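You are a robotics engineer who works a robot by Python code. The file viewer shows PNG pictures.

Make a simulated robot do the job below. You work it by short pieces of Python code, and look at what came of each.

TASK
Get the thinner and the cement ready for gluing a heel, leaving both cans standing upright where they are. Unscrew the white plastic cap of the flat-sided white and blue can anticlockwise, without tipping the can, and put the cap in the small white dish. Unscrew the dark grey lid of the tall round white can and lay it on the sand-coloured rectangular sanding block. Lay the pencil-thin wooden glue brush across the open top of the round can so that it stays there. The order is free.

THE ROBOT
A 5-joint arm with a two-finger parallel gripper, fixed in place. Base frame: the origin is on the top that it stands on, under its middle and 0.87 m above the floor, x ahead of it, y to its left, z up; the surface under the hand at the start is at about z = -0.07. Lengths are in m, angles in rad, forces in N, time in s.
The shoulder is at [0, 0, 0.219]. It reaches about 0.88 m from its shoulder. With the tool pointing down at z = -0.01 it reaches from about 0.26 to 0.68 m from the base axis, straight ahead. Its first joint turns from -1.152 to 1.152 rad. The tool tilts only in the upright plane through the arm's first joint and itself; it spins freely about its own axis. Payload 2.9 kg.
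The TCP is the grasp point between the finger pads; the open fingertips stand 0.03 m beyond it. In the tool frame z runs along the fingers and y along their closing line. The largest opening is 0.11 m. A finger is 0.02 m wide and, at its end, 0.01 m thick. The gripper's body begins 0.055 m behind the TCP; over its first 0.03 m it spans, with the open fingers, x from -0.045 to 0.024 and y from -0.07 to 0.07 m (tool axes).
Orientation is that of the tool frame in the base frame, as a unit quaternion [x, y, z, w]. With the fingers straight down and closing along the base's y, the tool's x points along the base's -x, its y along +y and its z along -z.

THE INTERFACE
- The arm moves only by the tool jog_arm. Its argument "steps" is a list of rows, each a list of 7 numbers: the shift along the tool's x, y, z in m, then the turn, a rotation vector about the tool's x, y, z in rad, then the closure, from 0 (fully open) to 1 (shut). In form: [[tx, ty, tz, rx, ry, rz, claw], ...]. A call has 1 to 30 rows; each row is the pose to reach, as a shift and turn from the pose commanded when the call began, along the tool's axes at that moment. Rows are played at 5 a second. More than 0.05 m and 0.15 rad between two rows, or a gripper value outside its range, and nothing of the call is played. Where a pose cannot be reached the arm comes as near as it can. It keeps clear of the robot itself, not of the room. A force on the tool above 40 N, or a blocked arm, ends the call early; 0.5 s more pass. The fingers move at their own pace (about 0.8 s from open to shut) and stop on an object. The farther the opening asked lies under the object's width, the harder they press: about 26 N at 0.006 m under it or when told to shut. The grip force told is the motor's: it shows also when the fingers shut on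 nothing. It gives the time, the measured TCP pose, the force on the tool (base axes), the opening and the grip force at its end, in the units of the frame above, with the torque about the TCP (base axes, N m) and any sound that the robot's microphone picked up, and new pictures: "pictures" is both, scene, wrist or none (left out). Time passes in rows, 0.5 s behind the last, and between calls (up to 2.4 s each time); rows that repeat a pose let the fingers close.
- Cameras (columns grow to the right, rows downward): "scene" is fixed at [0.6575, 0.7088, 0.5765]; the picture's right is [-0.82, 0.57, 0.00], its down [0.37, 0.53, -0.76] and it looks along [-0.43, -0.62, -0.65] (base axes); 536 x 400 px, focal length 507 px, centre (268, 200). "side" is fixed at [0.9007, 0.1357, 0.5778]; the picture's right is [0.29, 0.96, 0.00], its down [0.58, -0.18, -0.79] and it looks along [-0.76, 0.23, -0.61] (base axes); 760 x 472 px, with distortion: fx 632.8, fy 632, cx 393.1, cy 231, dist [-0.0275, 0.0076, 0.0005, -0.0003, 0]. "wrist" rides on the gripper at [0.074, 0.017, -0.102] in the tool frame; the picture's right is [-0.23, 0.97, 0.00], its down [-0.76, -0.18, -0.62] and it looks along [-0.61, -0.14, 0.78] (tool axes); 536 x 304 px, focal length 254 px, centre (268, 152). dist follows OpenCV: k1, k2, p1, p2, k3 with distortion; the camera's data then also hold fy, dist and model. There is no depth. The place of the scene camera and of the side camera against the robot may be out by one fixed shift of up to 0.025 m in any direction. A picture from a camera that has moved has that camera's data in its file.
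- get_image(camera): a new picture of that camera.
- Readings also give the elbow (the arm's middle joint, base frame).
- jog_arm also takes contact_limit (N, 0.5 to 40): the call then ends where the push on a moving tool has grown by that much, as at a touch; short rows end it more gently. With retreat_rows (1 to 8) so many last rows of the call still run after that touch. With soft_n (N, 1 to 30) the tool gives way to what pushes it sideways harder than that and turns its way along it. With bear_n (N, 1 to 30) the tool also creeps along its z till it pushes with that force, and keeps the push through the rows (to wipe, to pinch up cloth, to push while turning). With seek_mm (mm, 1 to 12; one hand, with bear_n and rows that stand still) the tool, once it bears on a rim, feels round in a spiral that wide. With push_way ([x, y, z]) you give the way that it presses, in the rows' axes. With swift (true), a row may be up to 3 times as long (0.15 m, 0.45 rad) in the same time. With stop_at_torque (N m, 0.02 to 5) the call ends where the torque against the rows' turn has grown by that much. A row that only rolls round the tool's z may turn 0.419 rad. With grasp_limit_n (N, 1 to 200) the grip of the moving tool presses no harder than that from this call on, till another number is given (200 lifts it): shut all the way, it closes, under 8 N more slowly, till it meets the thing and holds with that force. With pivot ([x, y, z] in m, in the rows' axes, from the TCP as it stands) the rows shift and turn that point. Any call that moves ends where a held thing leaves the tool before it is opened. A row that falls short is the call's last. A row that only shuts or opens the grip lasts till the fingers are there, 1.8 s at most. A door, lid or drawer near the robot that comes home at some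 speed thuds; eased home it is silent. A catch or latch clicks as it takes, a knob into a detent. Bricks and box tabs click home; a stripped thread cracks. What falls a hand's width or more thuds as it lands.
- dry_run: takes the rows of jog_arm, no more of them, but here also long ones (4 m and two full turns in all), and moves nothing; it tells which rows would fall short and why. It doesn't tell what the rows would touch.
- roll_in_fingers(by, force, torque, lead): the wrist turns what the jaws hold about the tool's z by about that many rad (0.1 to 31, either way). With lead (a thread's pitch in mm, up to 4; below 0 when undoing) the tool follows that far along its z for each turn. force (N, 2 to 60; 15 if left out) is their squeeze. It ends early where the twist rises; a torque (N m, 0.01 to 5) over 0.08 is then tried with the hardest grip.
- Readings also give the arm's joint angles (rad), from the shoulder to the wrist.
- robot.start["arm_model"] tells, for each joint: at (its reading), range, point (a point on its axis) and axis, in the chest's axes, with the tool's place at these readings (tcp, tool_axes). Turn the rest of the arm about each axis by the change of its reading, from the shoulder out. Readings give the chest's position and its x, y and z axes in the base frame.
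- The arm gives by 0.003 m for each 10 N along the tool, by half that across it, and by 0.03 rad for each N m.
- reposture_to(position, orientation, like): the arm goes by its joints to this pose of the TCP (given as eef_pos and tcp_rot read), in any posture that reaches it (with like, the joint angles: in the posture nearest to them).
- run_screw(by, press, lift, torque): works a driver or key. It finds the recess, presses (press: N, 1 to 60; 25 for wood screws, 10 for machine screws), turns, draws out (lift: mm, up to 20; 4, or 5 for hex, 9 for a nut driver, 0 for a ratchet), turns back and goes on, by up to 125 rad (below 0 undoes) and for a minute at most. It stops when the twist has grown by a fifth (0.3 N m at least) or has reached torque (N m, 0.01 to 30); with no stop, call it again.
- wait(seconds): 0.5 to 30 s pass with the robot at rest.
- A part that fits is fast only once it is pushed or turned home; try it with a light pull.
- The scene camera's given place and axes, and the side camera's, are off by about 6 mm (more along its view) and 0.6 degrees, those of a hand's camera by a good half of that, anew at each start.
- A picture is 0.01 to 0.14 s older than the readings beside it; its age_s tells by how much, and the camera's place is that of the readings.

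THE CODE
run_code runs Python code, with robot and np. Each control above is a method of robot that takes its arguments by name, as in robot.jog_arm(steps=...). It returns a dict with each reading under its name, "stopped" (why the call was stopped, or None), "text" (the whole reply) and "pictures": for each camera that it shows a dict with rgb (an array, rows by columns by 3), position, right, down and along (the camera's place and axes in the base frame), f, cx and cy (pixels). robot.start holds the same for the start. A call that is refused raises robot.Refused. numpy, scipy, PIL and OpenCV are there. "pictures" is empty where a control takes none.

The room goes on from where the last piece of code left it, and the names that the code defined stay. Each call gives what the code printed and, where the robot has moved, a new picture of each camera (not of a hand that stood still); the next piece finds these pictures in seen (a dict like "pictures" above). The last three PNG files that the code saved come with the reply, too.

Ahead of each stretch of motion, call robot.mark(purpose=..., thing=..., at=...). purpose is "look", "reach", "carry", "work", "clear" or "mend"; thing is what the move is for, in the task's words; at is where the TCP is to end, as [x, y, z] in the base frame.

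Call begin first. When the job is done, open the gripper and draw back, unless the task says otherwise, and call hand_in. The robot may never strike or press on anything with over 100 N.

Request:
begin()

```text
The code runs in /workdir/runs/start0.
t: 0.0
eef_pos: [0.3396, 0.2447, 0.2416]
tcp_rot: [0.0, 1.0, 0.001, 0.001]
wrist_force: [0.1, 0.0, -0.2]
moment: [-0.04, 0.0, -0.03]
width: 0.1099
grasp_force: 0.1
joint angles: [-0.623, 0.19, 0.0, 1.775, 0.0, 1.175, 0.623]
elbow: [0.0743, 0.0533, 0.5471]
chest position: [0.0002, -0.0004, 0.2195]
chest axes: [[1.0, -0.0002, 0.0], [0.0002, 1.0, 0.0], [0.0, 0.0, 1.0]]
at 0 s; pictures: scene, wrist, side
```

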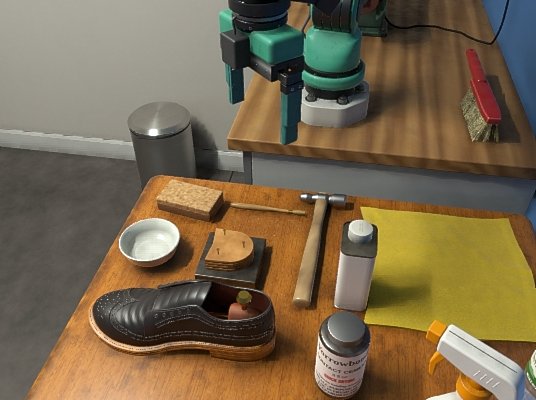

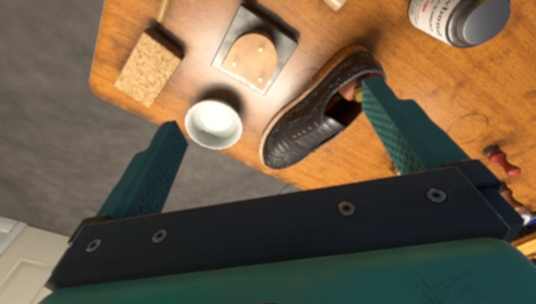

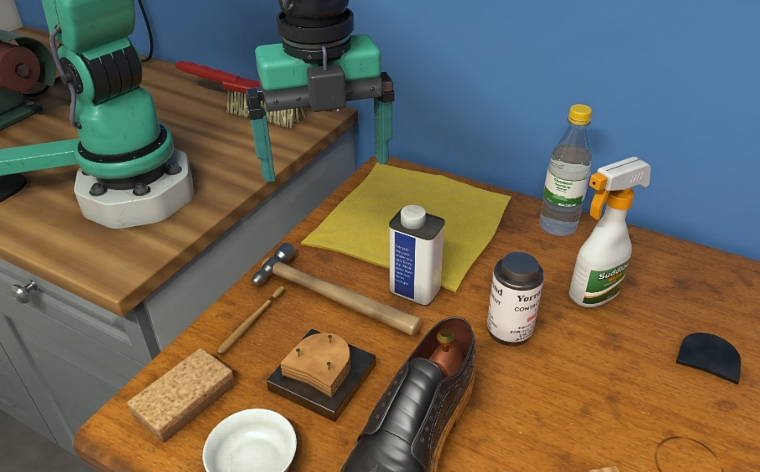

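```python
import numpy as np, cv2
from PIL import Image
s=robot.start
for k,v in s.items():
    if k!='pictures': print(k,v)
for c,p in s['pictures'].items():
    print(c,{k:(v if k!='rgb' else v.shape) for k,v in p.items()})
def up(p,name,box=None,k=3):
    im=Image.fromarray(p['rgb'])
    if box: im=im.crop(box)
    im=im.resize((im.width*k,im.height*k),Image.BICUBIC); im.save(name)
up(s['pictures']['scene'],'a.png');up(s['pictures']['side'],'b.png',k=2);up(s['pictures']['wrist'],'c.png')
```

```text
stopped None
text t: 0.0
eef_pos: [0.3396, 0.2447, 0.2416]
tcp_rot: [0.0, 1.0, 0.001, 0.001]
wrist_force: [0.1, 0.0, -0.2]
moment: [-0.04, 0.0, -0.03]
width: 0.1099
grasp_force: 0.1
joint angles: [-0.623, 0.19, 0.0, 1.775, 0.0, 1.175, 0.623]
elbow: [0.0743, 0.0533, 0.5471]
chest position: [0.0002, -0.0004, 0.2195]
chest axes: [[1.0, -0.0002, 0.0], [0.0002, 1.0, 0.0], [0.0, 0.0, 1.0]]
t 0.0
eef_pos [0.3396, 0.2447, 0.2416]
tcp_rot [0.0, 1.0, 0.001, 0.001]
wrist_force [0.1, 0.0, -0.2]
moment [-0.04, 0.0, -0.03]
width 0.1099
grasp_force 0.1
joint angles [-0.623, 0.19, 0.0, 1.775, 0.0, 1.175, 0.623]
elbow [0.0743, 0.0533, 0.5471]
chest position [0.0002, -0.0004, 0.2195]
chest axes [[1.0, -0.0002, 0.0], [0.0002, 1.0, 0.0], [0.0, 0.0, 1.0]]
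arm_model {'at': [-0.62361, 0.19111, 0.0, 1.77535, 0.0, 1.1753, 0.62378], 'range': [[-1.11701, 1.11701], [-1.46608, 2.05949], [0.0, 0.0], [0.03491, 2.56563], [0.0, 0.0], [-1.8675, 2.16421], [-3.00197, 3.00197]], 'point': [[0.0, 0.0, -0.119], [0.0, 0.0, 0.0], [0.0157, 0.0113, 0.1002], [0.0756, 0.0544, 0.3283], [0.1662, 0.1196, 0.3132], [0.3394, 0.2441, 0.2241], [0.3394, 0.2441, 0.1581]], 'axis': [[0.0, 0.0, -1.0], [-0.584, 0.8118, 0.0], [0.0, 0.0, 0.0], [-0.584, 0.8118, 0.0], [0.0, 0.0, 0.0], [-0.584, 0.8118, 0.0], [-0.0001, -0.0001, -1.0]], 'slides': [False, False, False, False, False, False, False], 'tcp': [0.3394, 0.2441, 0.0231], 'tool_axes': [[-1.0, 0.0002, 0.0001], [0.0002, 1.0, -0.0001], [-0.0001, -0.0001, -1.0]]}
scene {'position': array([0.6575, 0.7088, 0.5765]), 'right': array([-0.8211,  0.5707,  0.    ]), 'down': array([ 0.371 ,  0.5338, -0.7599]), 'along': array([-0.4337, -0.624 , -0.65  ]), 'f': 507.1, 'cx': 268.0, 'cy': 200.0, 'age_s': 0.068, 'rgb': (400, 536, 3)}
wrist {'position': array([0.266 , 0.2601, 0.3442]), 'right': array([0.2272, 0.9739, 0.    ]), 'down': array([ 0.7616, -0.1778,  0.6233]), 'along': array([ 0.607 , -0.1416, -0.782 ]), 'f': 254.3, 'cx': 268.0, 'cy': 152.0, 'age_s': 0.066, 'rgb': (304, 536, 3)}
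side {'position': array([0.9007, 0.1357, 0.5778]), 'right': array([0.2878, 0.9577, 0.    ]), 'down': array([ 0.5847, -0.1757, -0.792 ]), 'along': array([-0.7585,  0.2279, -0.6105]), 'f': 632.8, 'cx': 393.1, 'cy': 231.0, 'fy': 632.0, 'dist': array([-0.0275,  0.0076,  0.0005, -0.0003,  0.    ]), 'model': 'radial', 'age_s': 0.068, 'rgb': (472, 760, 3)}
at 0 s; pictures: a.png, b.png, c.png
```

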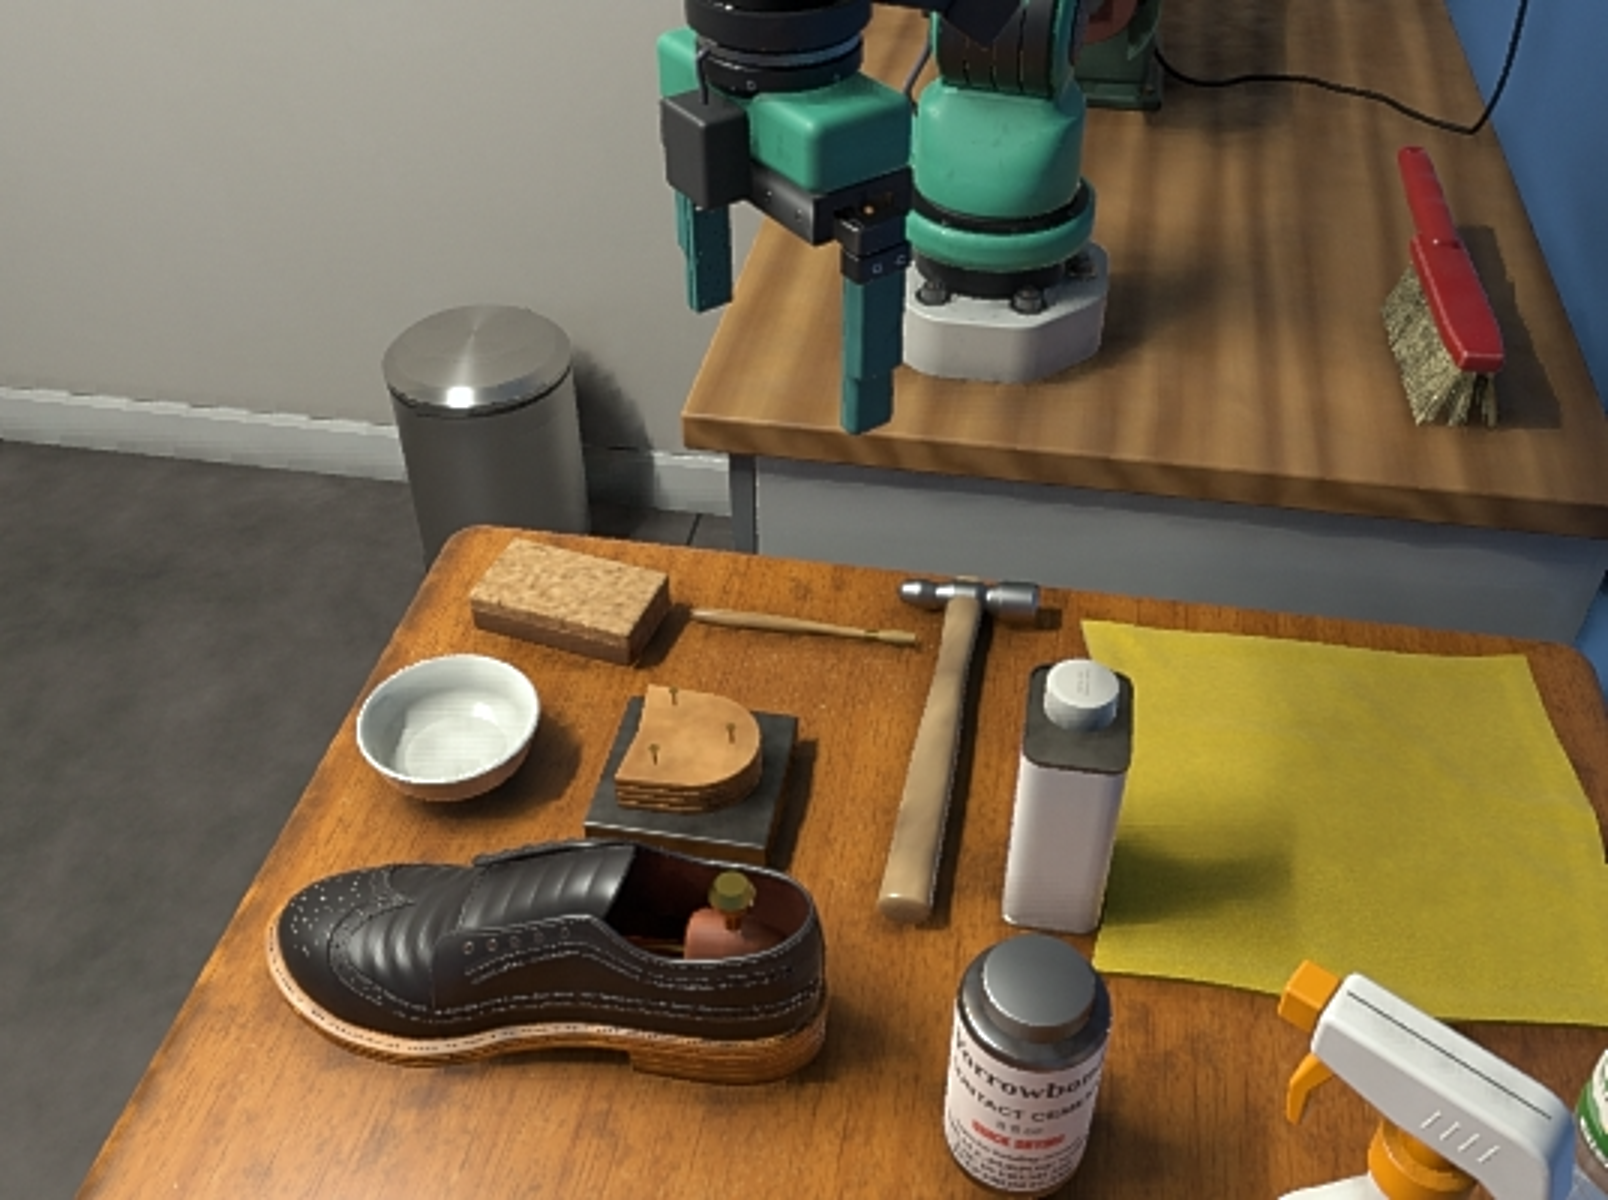

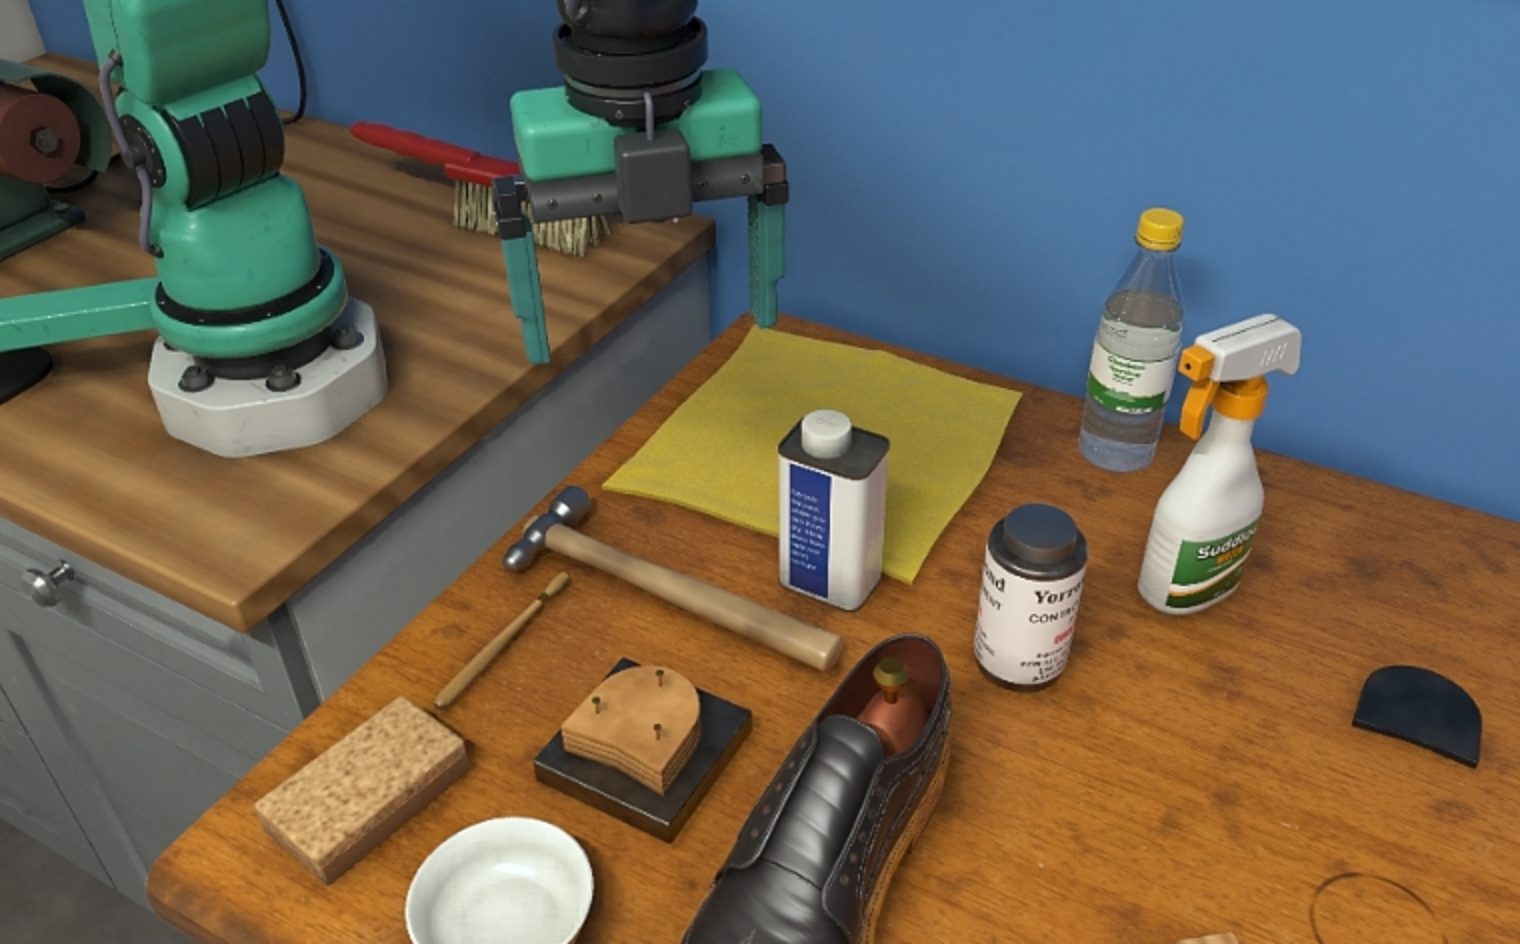

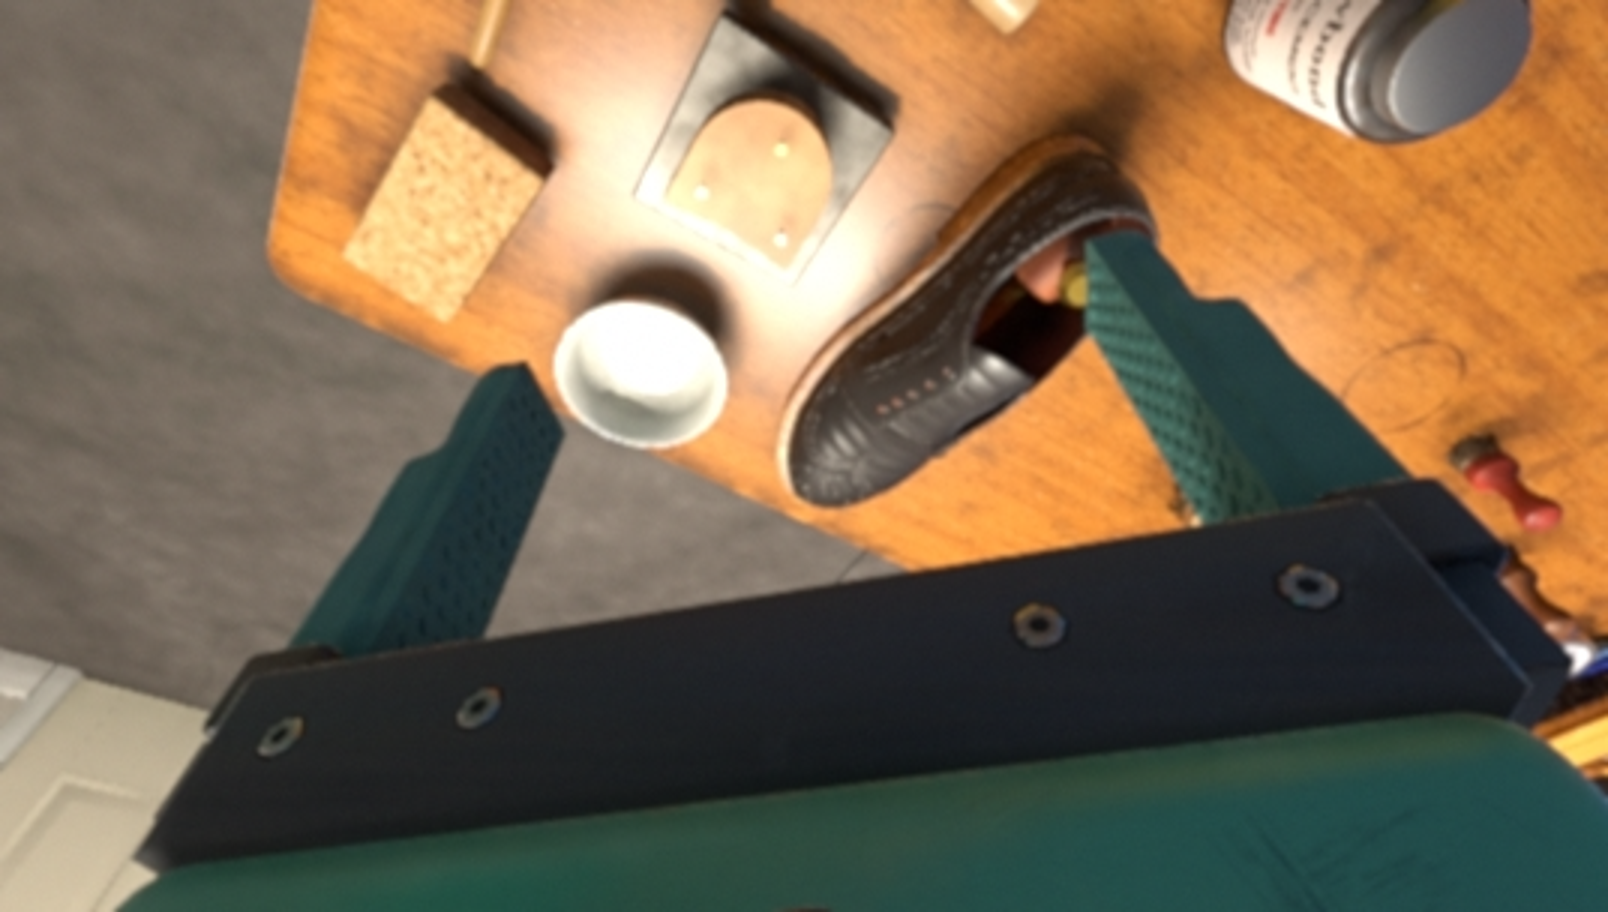

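```python
from PIL import ImageDraw
P0=s['pictures']
def crop(p,box,k=8,name=None,grid=10,pts=None):
    rgb=p['rgb'] if isinstance(p,dict) else p
    im=Image.fromarray(rgb).crop(box)
    im=im.resize((im.width*k,im.height*k),Image.BICUBIC)
    d=ImageDraw.Draw(im)
    x0,y0,x1,y1=box
    # pixel coordinates: continuous, pixel i covers [i,i+1)
    if grid:
        for x in range((x0//grid+1)*grid,x1,grid):
            d.line([((x-x0)*k,0),((x-x0)*k,8)],fill=(255,255,0)); d.text(((x-x0)*k+2,8),str(x),fill=(255,255,0))
            for y in range((y0//grid+1)*grid,y1,grid):
                X,Y=(x-x0)*k,(y-y0)*k
                d.line([(X-2,Y),(X+2,Y)],fill=(0,255,255)); d.line([(X,Y-2),(X,Y+2)],fill=(0,255,255))
        for y in range((y0//grid+1)*grid,y1,grid):
            d.line([(0,(y-y0)*k),(8,(y-y0)*k)],fill=(255,255,0)); d.text((10,(y-y0)*k-5),str(y),fill=(255,255,0))
    if pts is not None:
        for (u,v) in pts:
            X,Y=(u-x0)*k,(v-y0)*k
            d.ellipse([X-1.5,Y-1.5,X+1.5,Y+1.5],fill=(255,0,0))
    if name: im.save(name)
    return im
# average several pictures to cut the grain
def avg(cam,n=6):
    ps=[robot.get_image(camera=cam) for _ in range(n)]
    ps=[(p['pictures'][cam] if 'pictures' in p else p) for p in ps]
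    q=dict(ps[-1]); q['rgb']=np.mean([p['rgb'].astype(float) for p in ps],0).round().astype(np.uint8); return q
A0={c:avg(c) for c in ['scene','side','wrist']}
crop(A0['scene'],(100,160,280,300),7,'a.png')
crop(A0['side'],(110,270,400,472),5,'b.png')
crop(A0['wrist'],(80,0,350,180),5,'c.png')
```

```text
at 0 s; pictures: a.png, b.png, c.png
```

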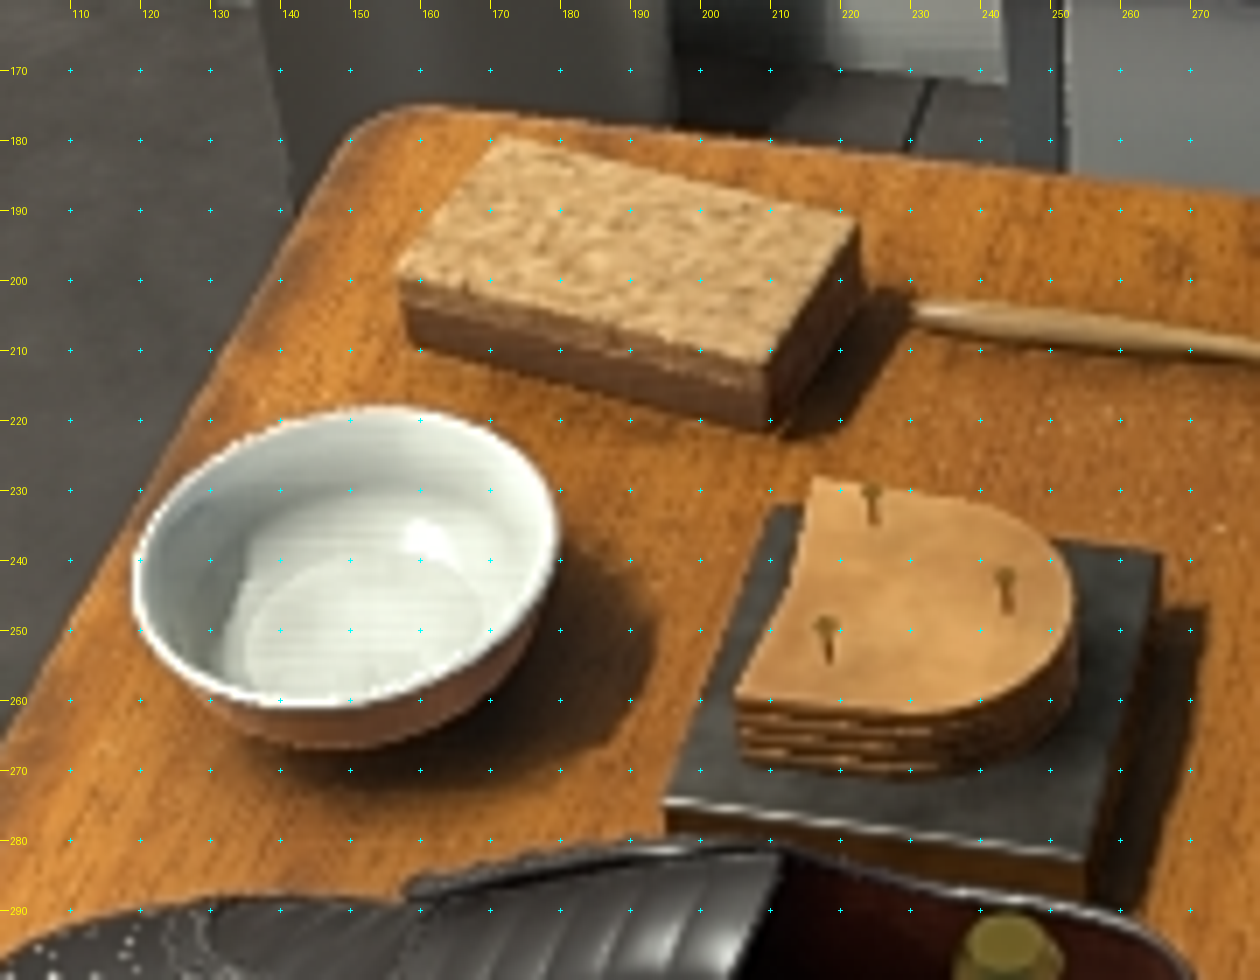

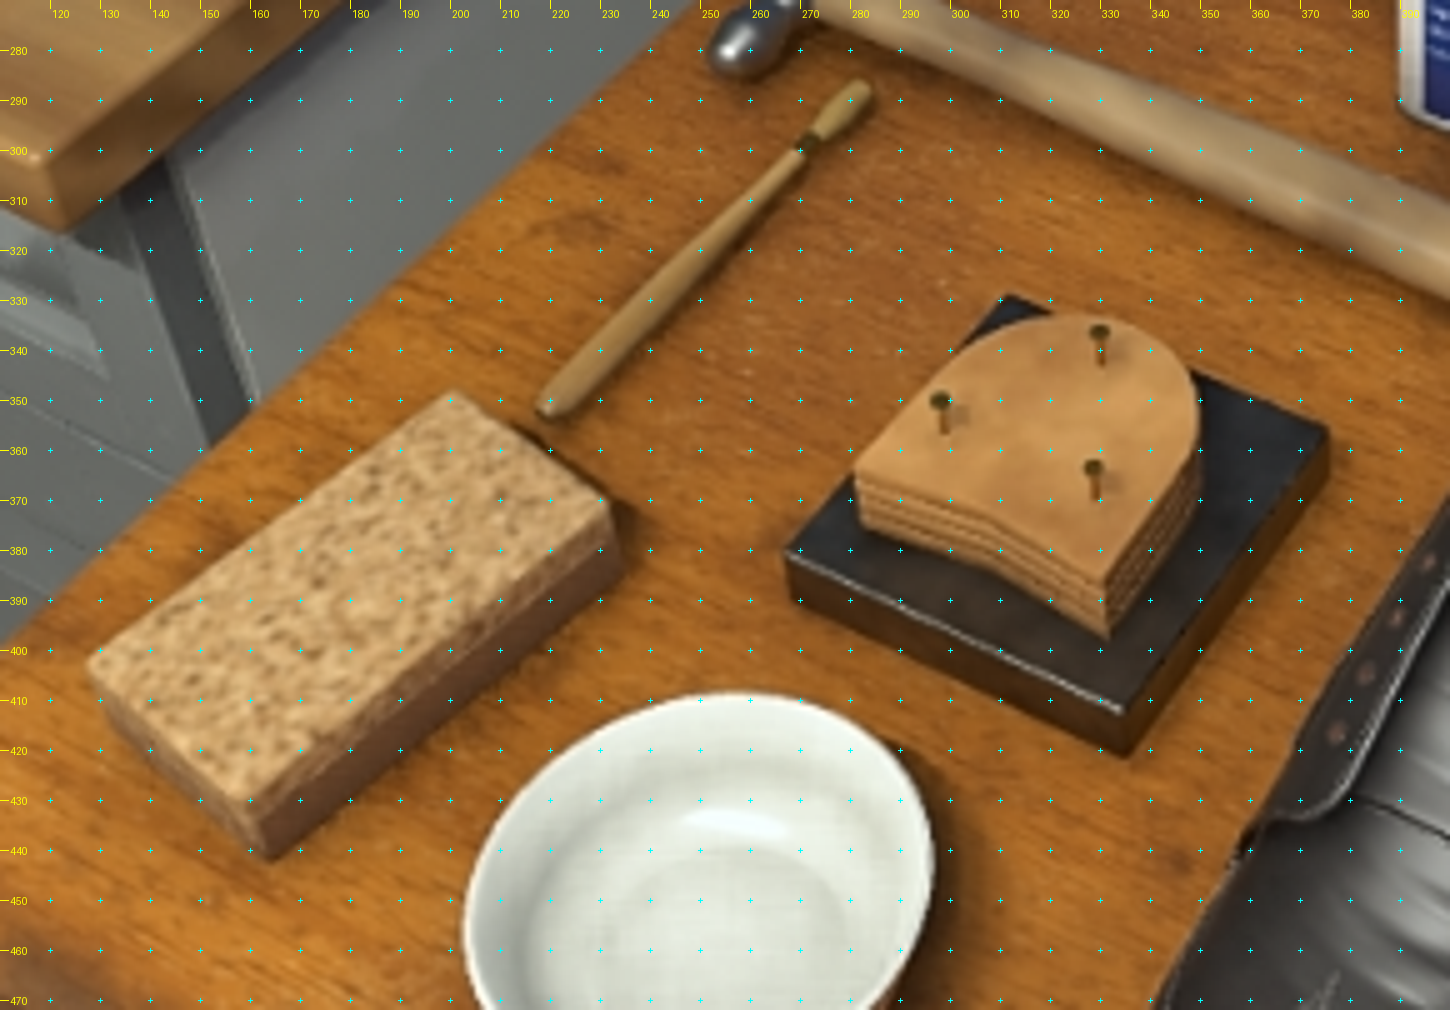

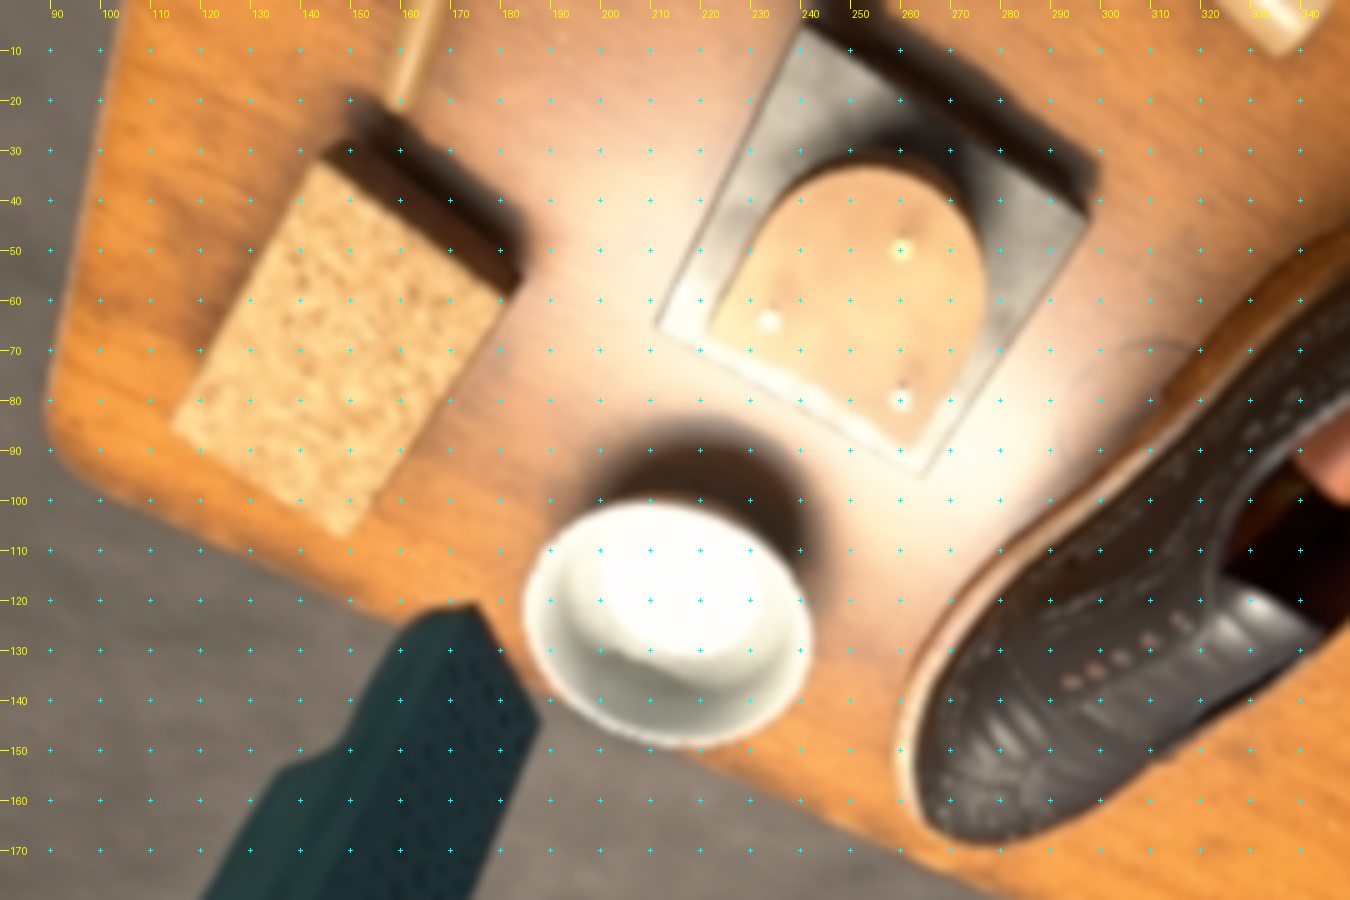

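```python
crop(A0['scene'],(280,180,400,400),6,'a.png')
crop(A0['side'],(375,190,560,355),7,'b.png')
crop(A0['wrist'],(330,0,536,180),6,'c.png')
```

```text
at 0 s; pictures: a.png, b.png, c.png
```

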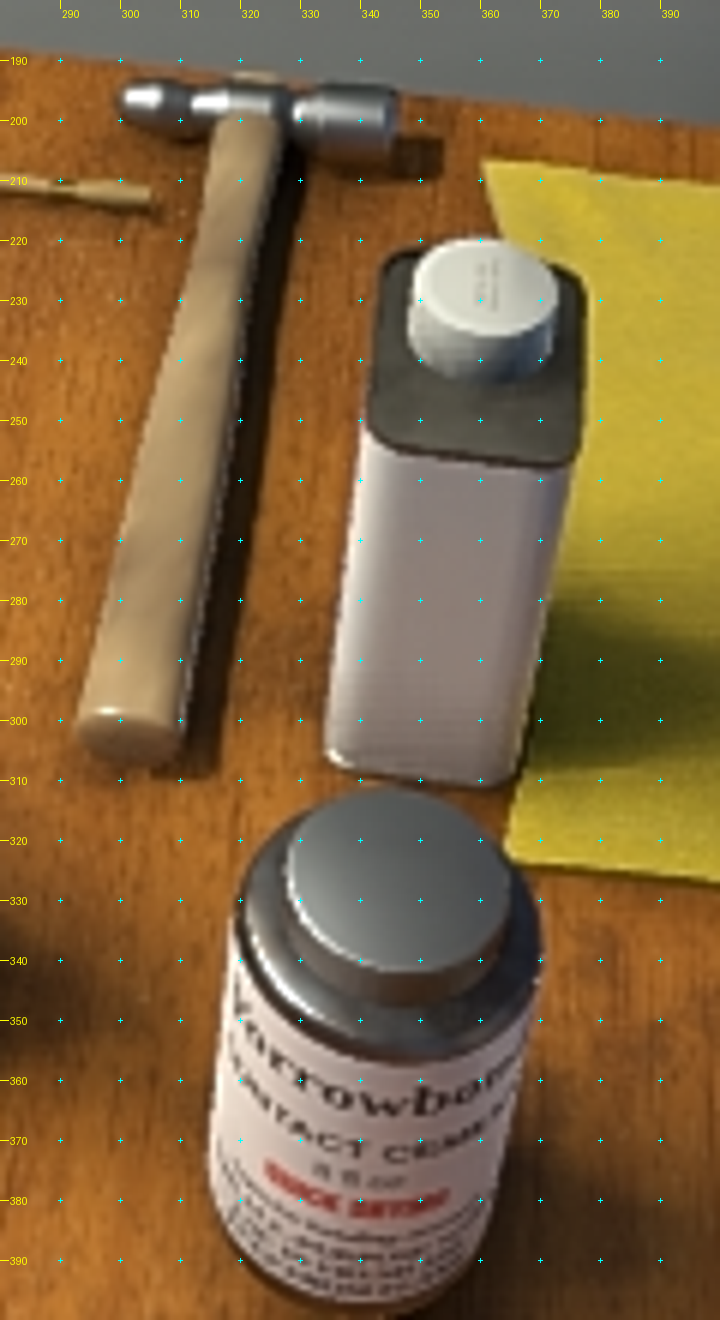

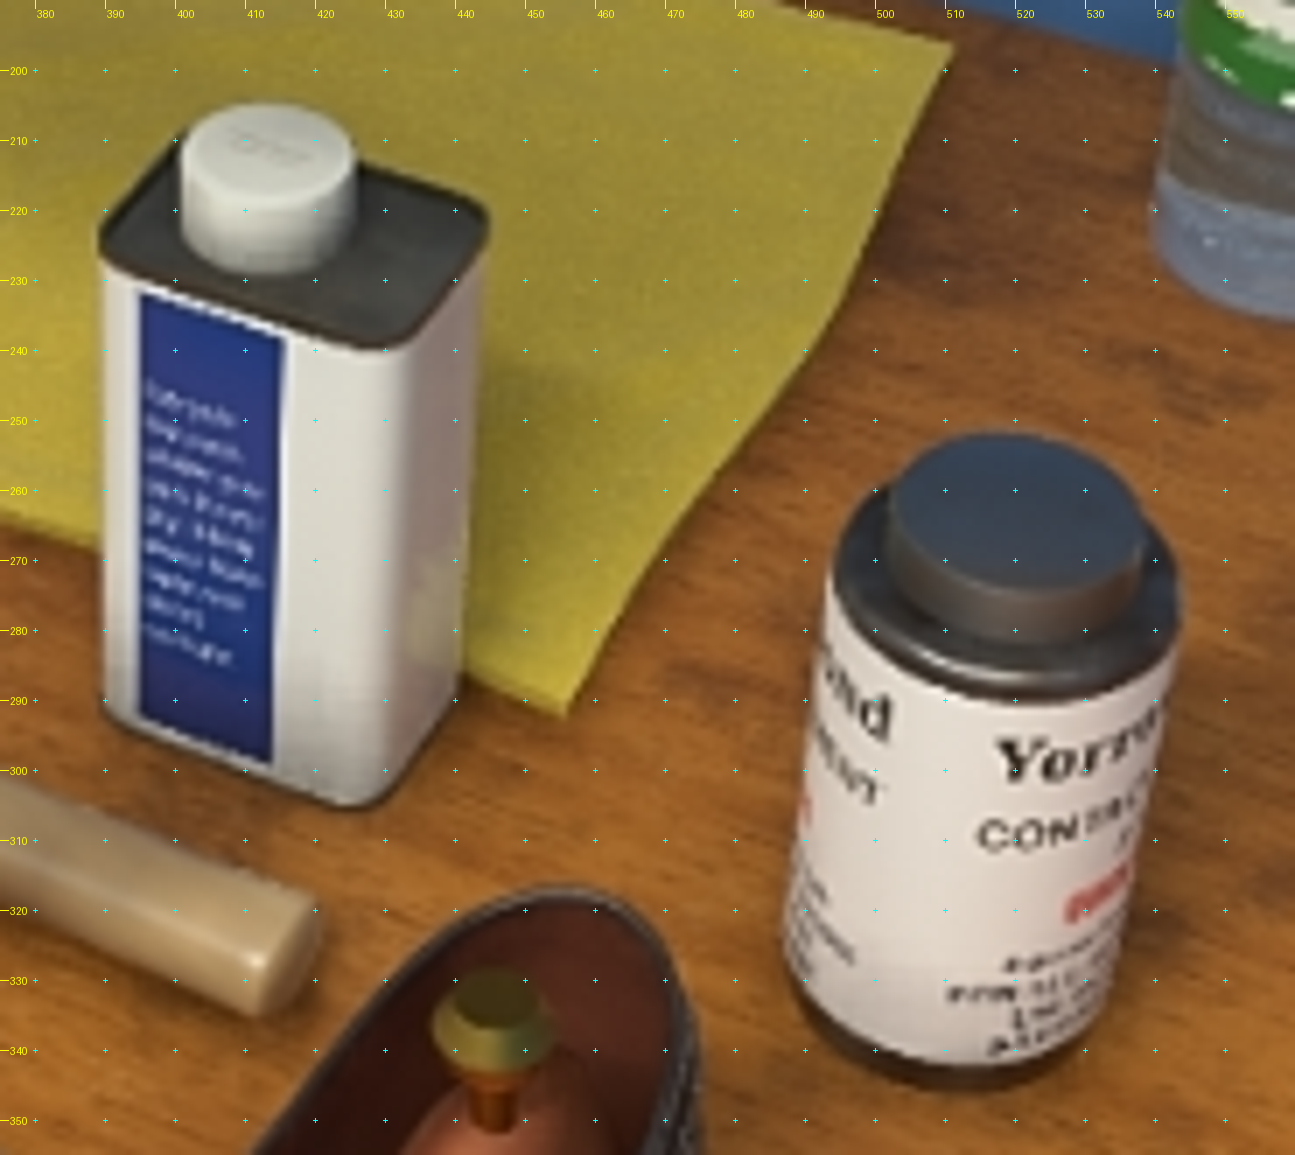

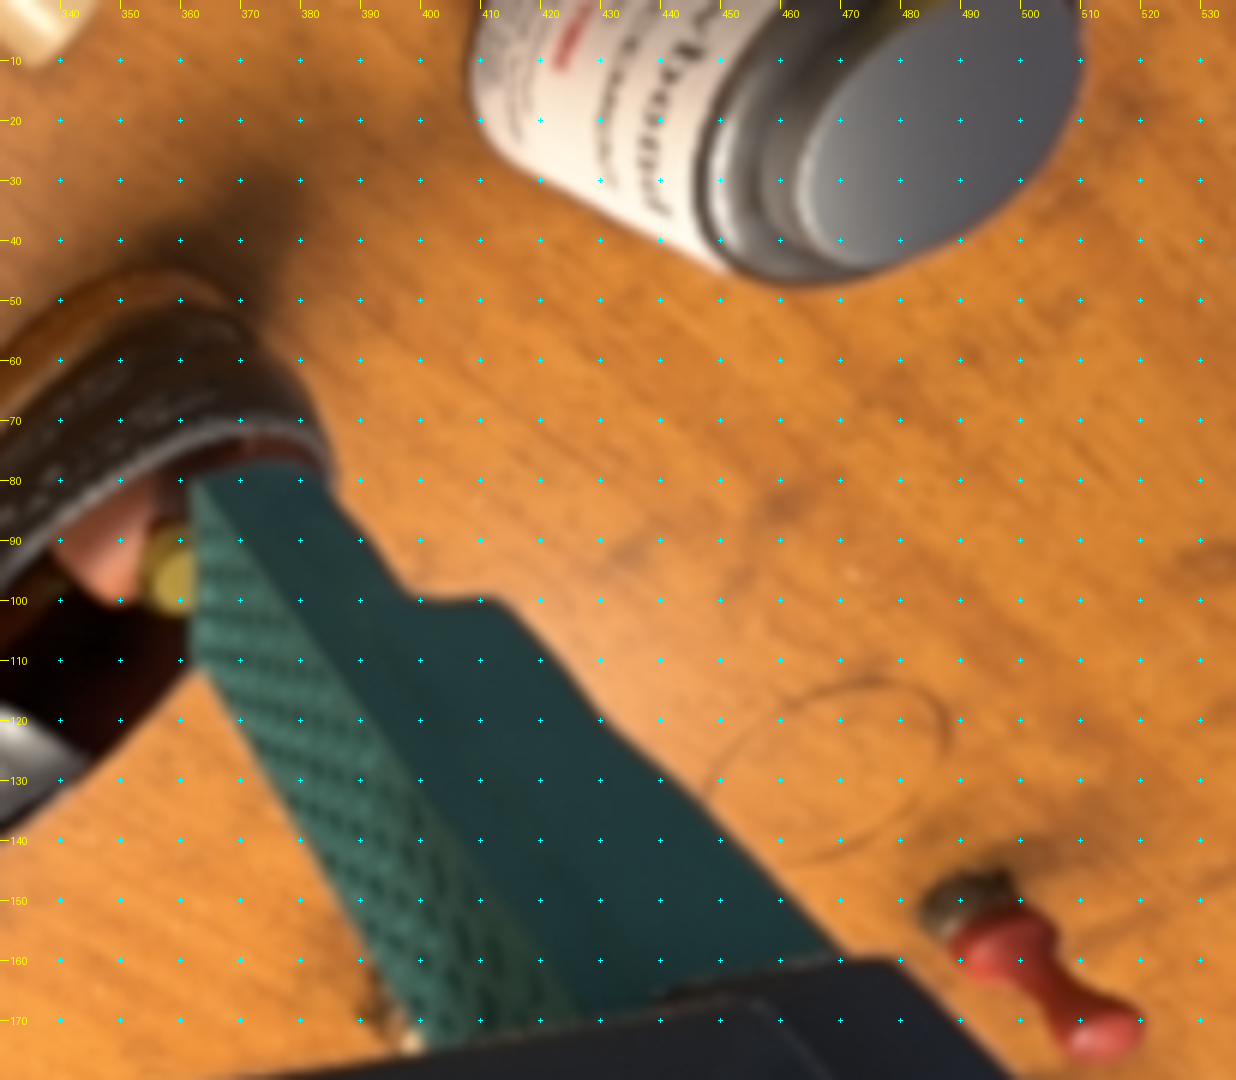

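```python
from scipy.spatial.transform import Rotation as Rot
def proj(p,X):
    X=np.atleast_2d(X)-p['position']
    x=X@p['right']/(X@p['along']); y=X@p['down']/(X@p['along'])
    if 'dist' in p:
        k1,k2,p1,p2,k3=p['dist']; r2=x*x+y*y; f=1+k1*r2+k2*r2**2+k3*r2**3
        x,y=x*f+2*p1*x*y+p2*(r2+2*x*x), y*f+p1*(r2+2*y*y)+2*p2*x*y
    return np.c_[p['cx']+p['f']*x,p['cy']+p.get('fy',p['f'])*y]
R0=Rot.from_quat(s['tcp_rot']); T0=np.array(s['eef_pos'])
tips=np.array([[x,y,0.03] for x in(-.01,.01) for y in(-.065,-.055,.055,.065)])
W=T0+R0.apply(tips)
crop(A0['scene'],(210,20,380,160),8,'a.png',pts=proj(A0['scene'],W))
crop(A0['side'],(235,50,410,195),8,'b.png',pts=proj(A0['side'],W))
crop(A0['side'],(60,120,210,240),8,'c.png',pts=proj(A0['side'],[[0,0,0]]))
print(np.c_[tips,proj(A0['wrist'],W),proj(A0['scene'],W),proj(A0['side'],W)].round(3))
```

```text
[[-1.00000e-02 -6.50000e-02  3.00000e-02  1.77221e+02  1.44769e+02
   2.32435e+02  1.13729e+02  2.80169e+02  1.92430e+02]
 [-1.00000e-02 -5.50000e-02  3.00000e-02  1.91486e+02  1.41977e+02
   2.36281e+02  1.16838e+02  2.89809e+02  1.90845e+02]
 [-1.00000e-02  5.50000e-02  3.00000e-02  3.66522e+02  1.07716e+02
   2.83661e+02  1.55140e+02  3.91729e+02  1.74144e+02]
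 [-1.00000e-02  6.50000e-02  3.00000e-02  3.84290e+02  1.04238e+02
   2.88490e+02  1.59043e+02  4.00629e+02  1.72691e+02]
 [ 1.00000e-02 -6.50000e-02  3.00000e-02  1.62564e+02  1.18978e+02
   2.44607e+02  1.09506e+02  2.77298e+02  1.82273e+02]
 [ 1.00000e-02 -5.50000e-02  3.00000e-02  1.77824e+02  1.15722e+02
   2.48514e+02  1.12539e+02  2.86727e+02  1.80758e+02]
 [ 1.00000e-02  5.50000e-02  3.00000e-02  3.66796e+02  7.53990e+01
   2.96570e+02  1.49849e+02  3.86513e+02  1.64780e+02]
 [ 1.00000e-02  6.50000e-02  3.00000e-02  3.86158e+02  7.12680e+01
   3.01460e+02  1.53646e+02  3.95234e+02  1.63388e+02]]
at 0 s; pictures: a.png, b.png, c.png
```

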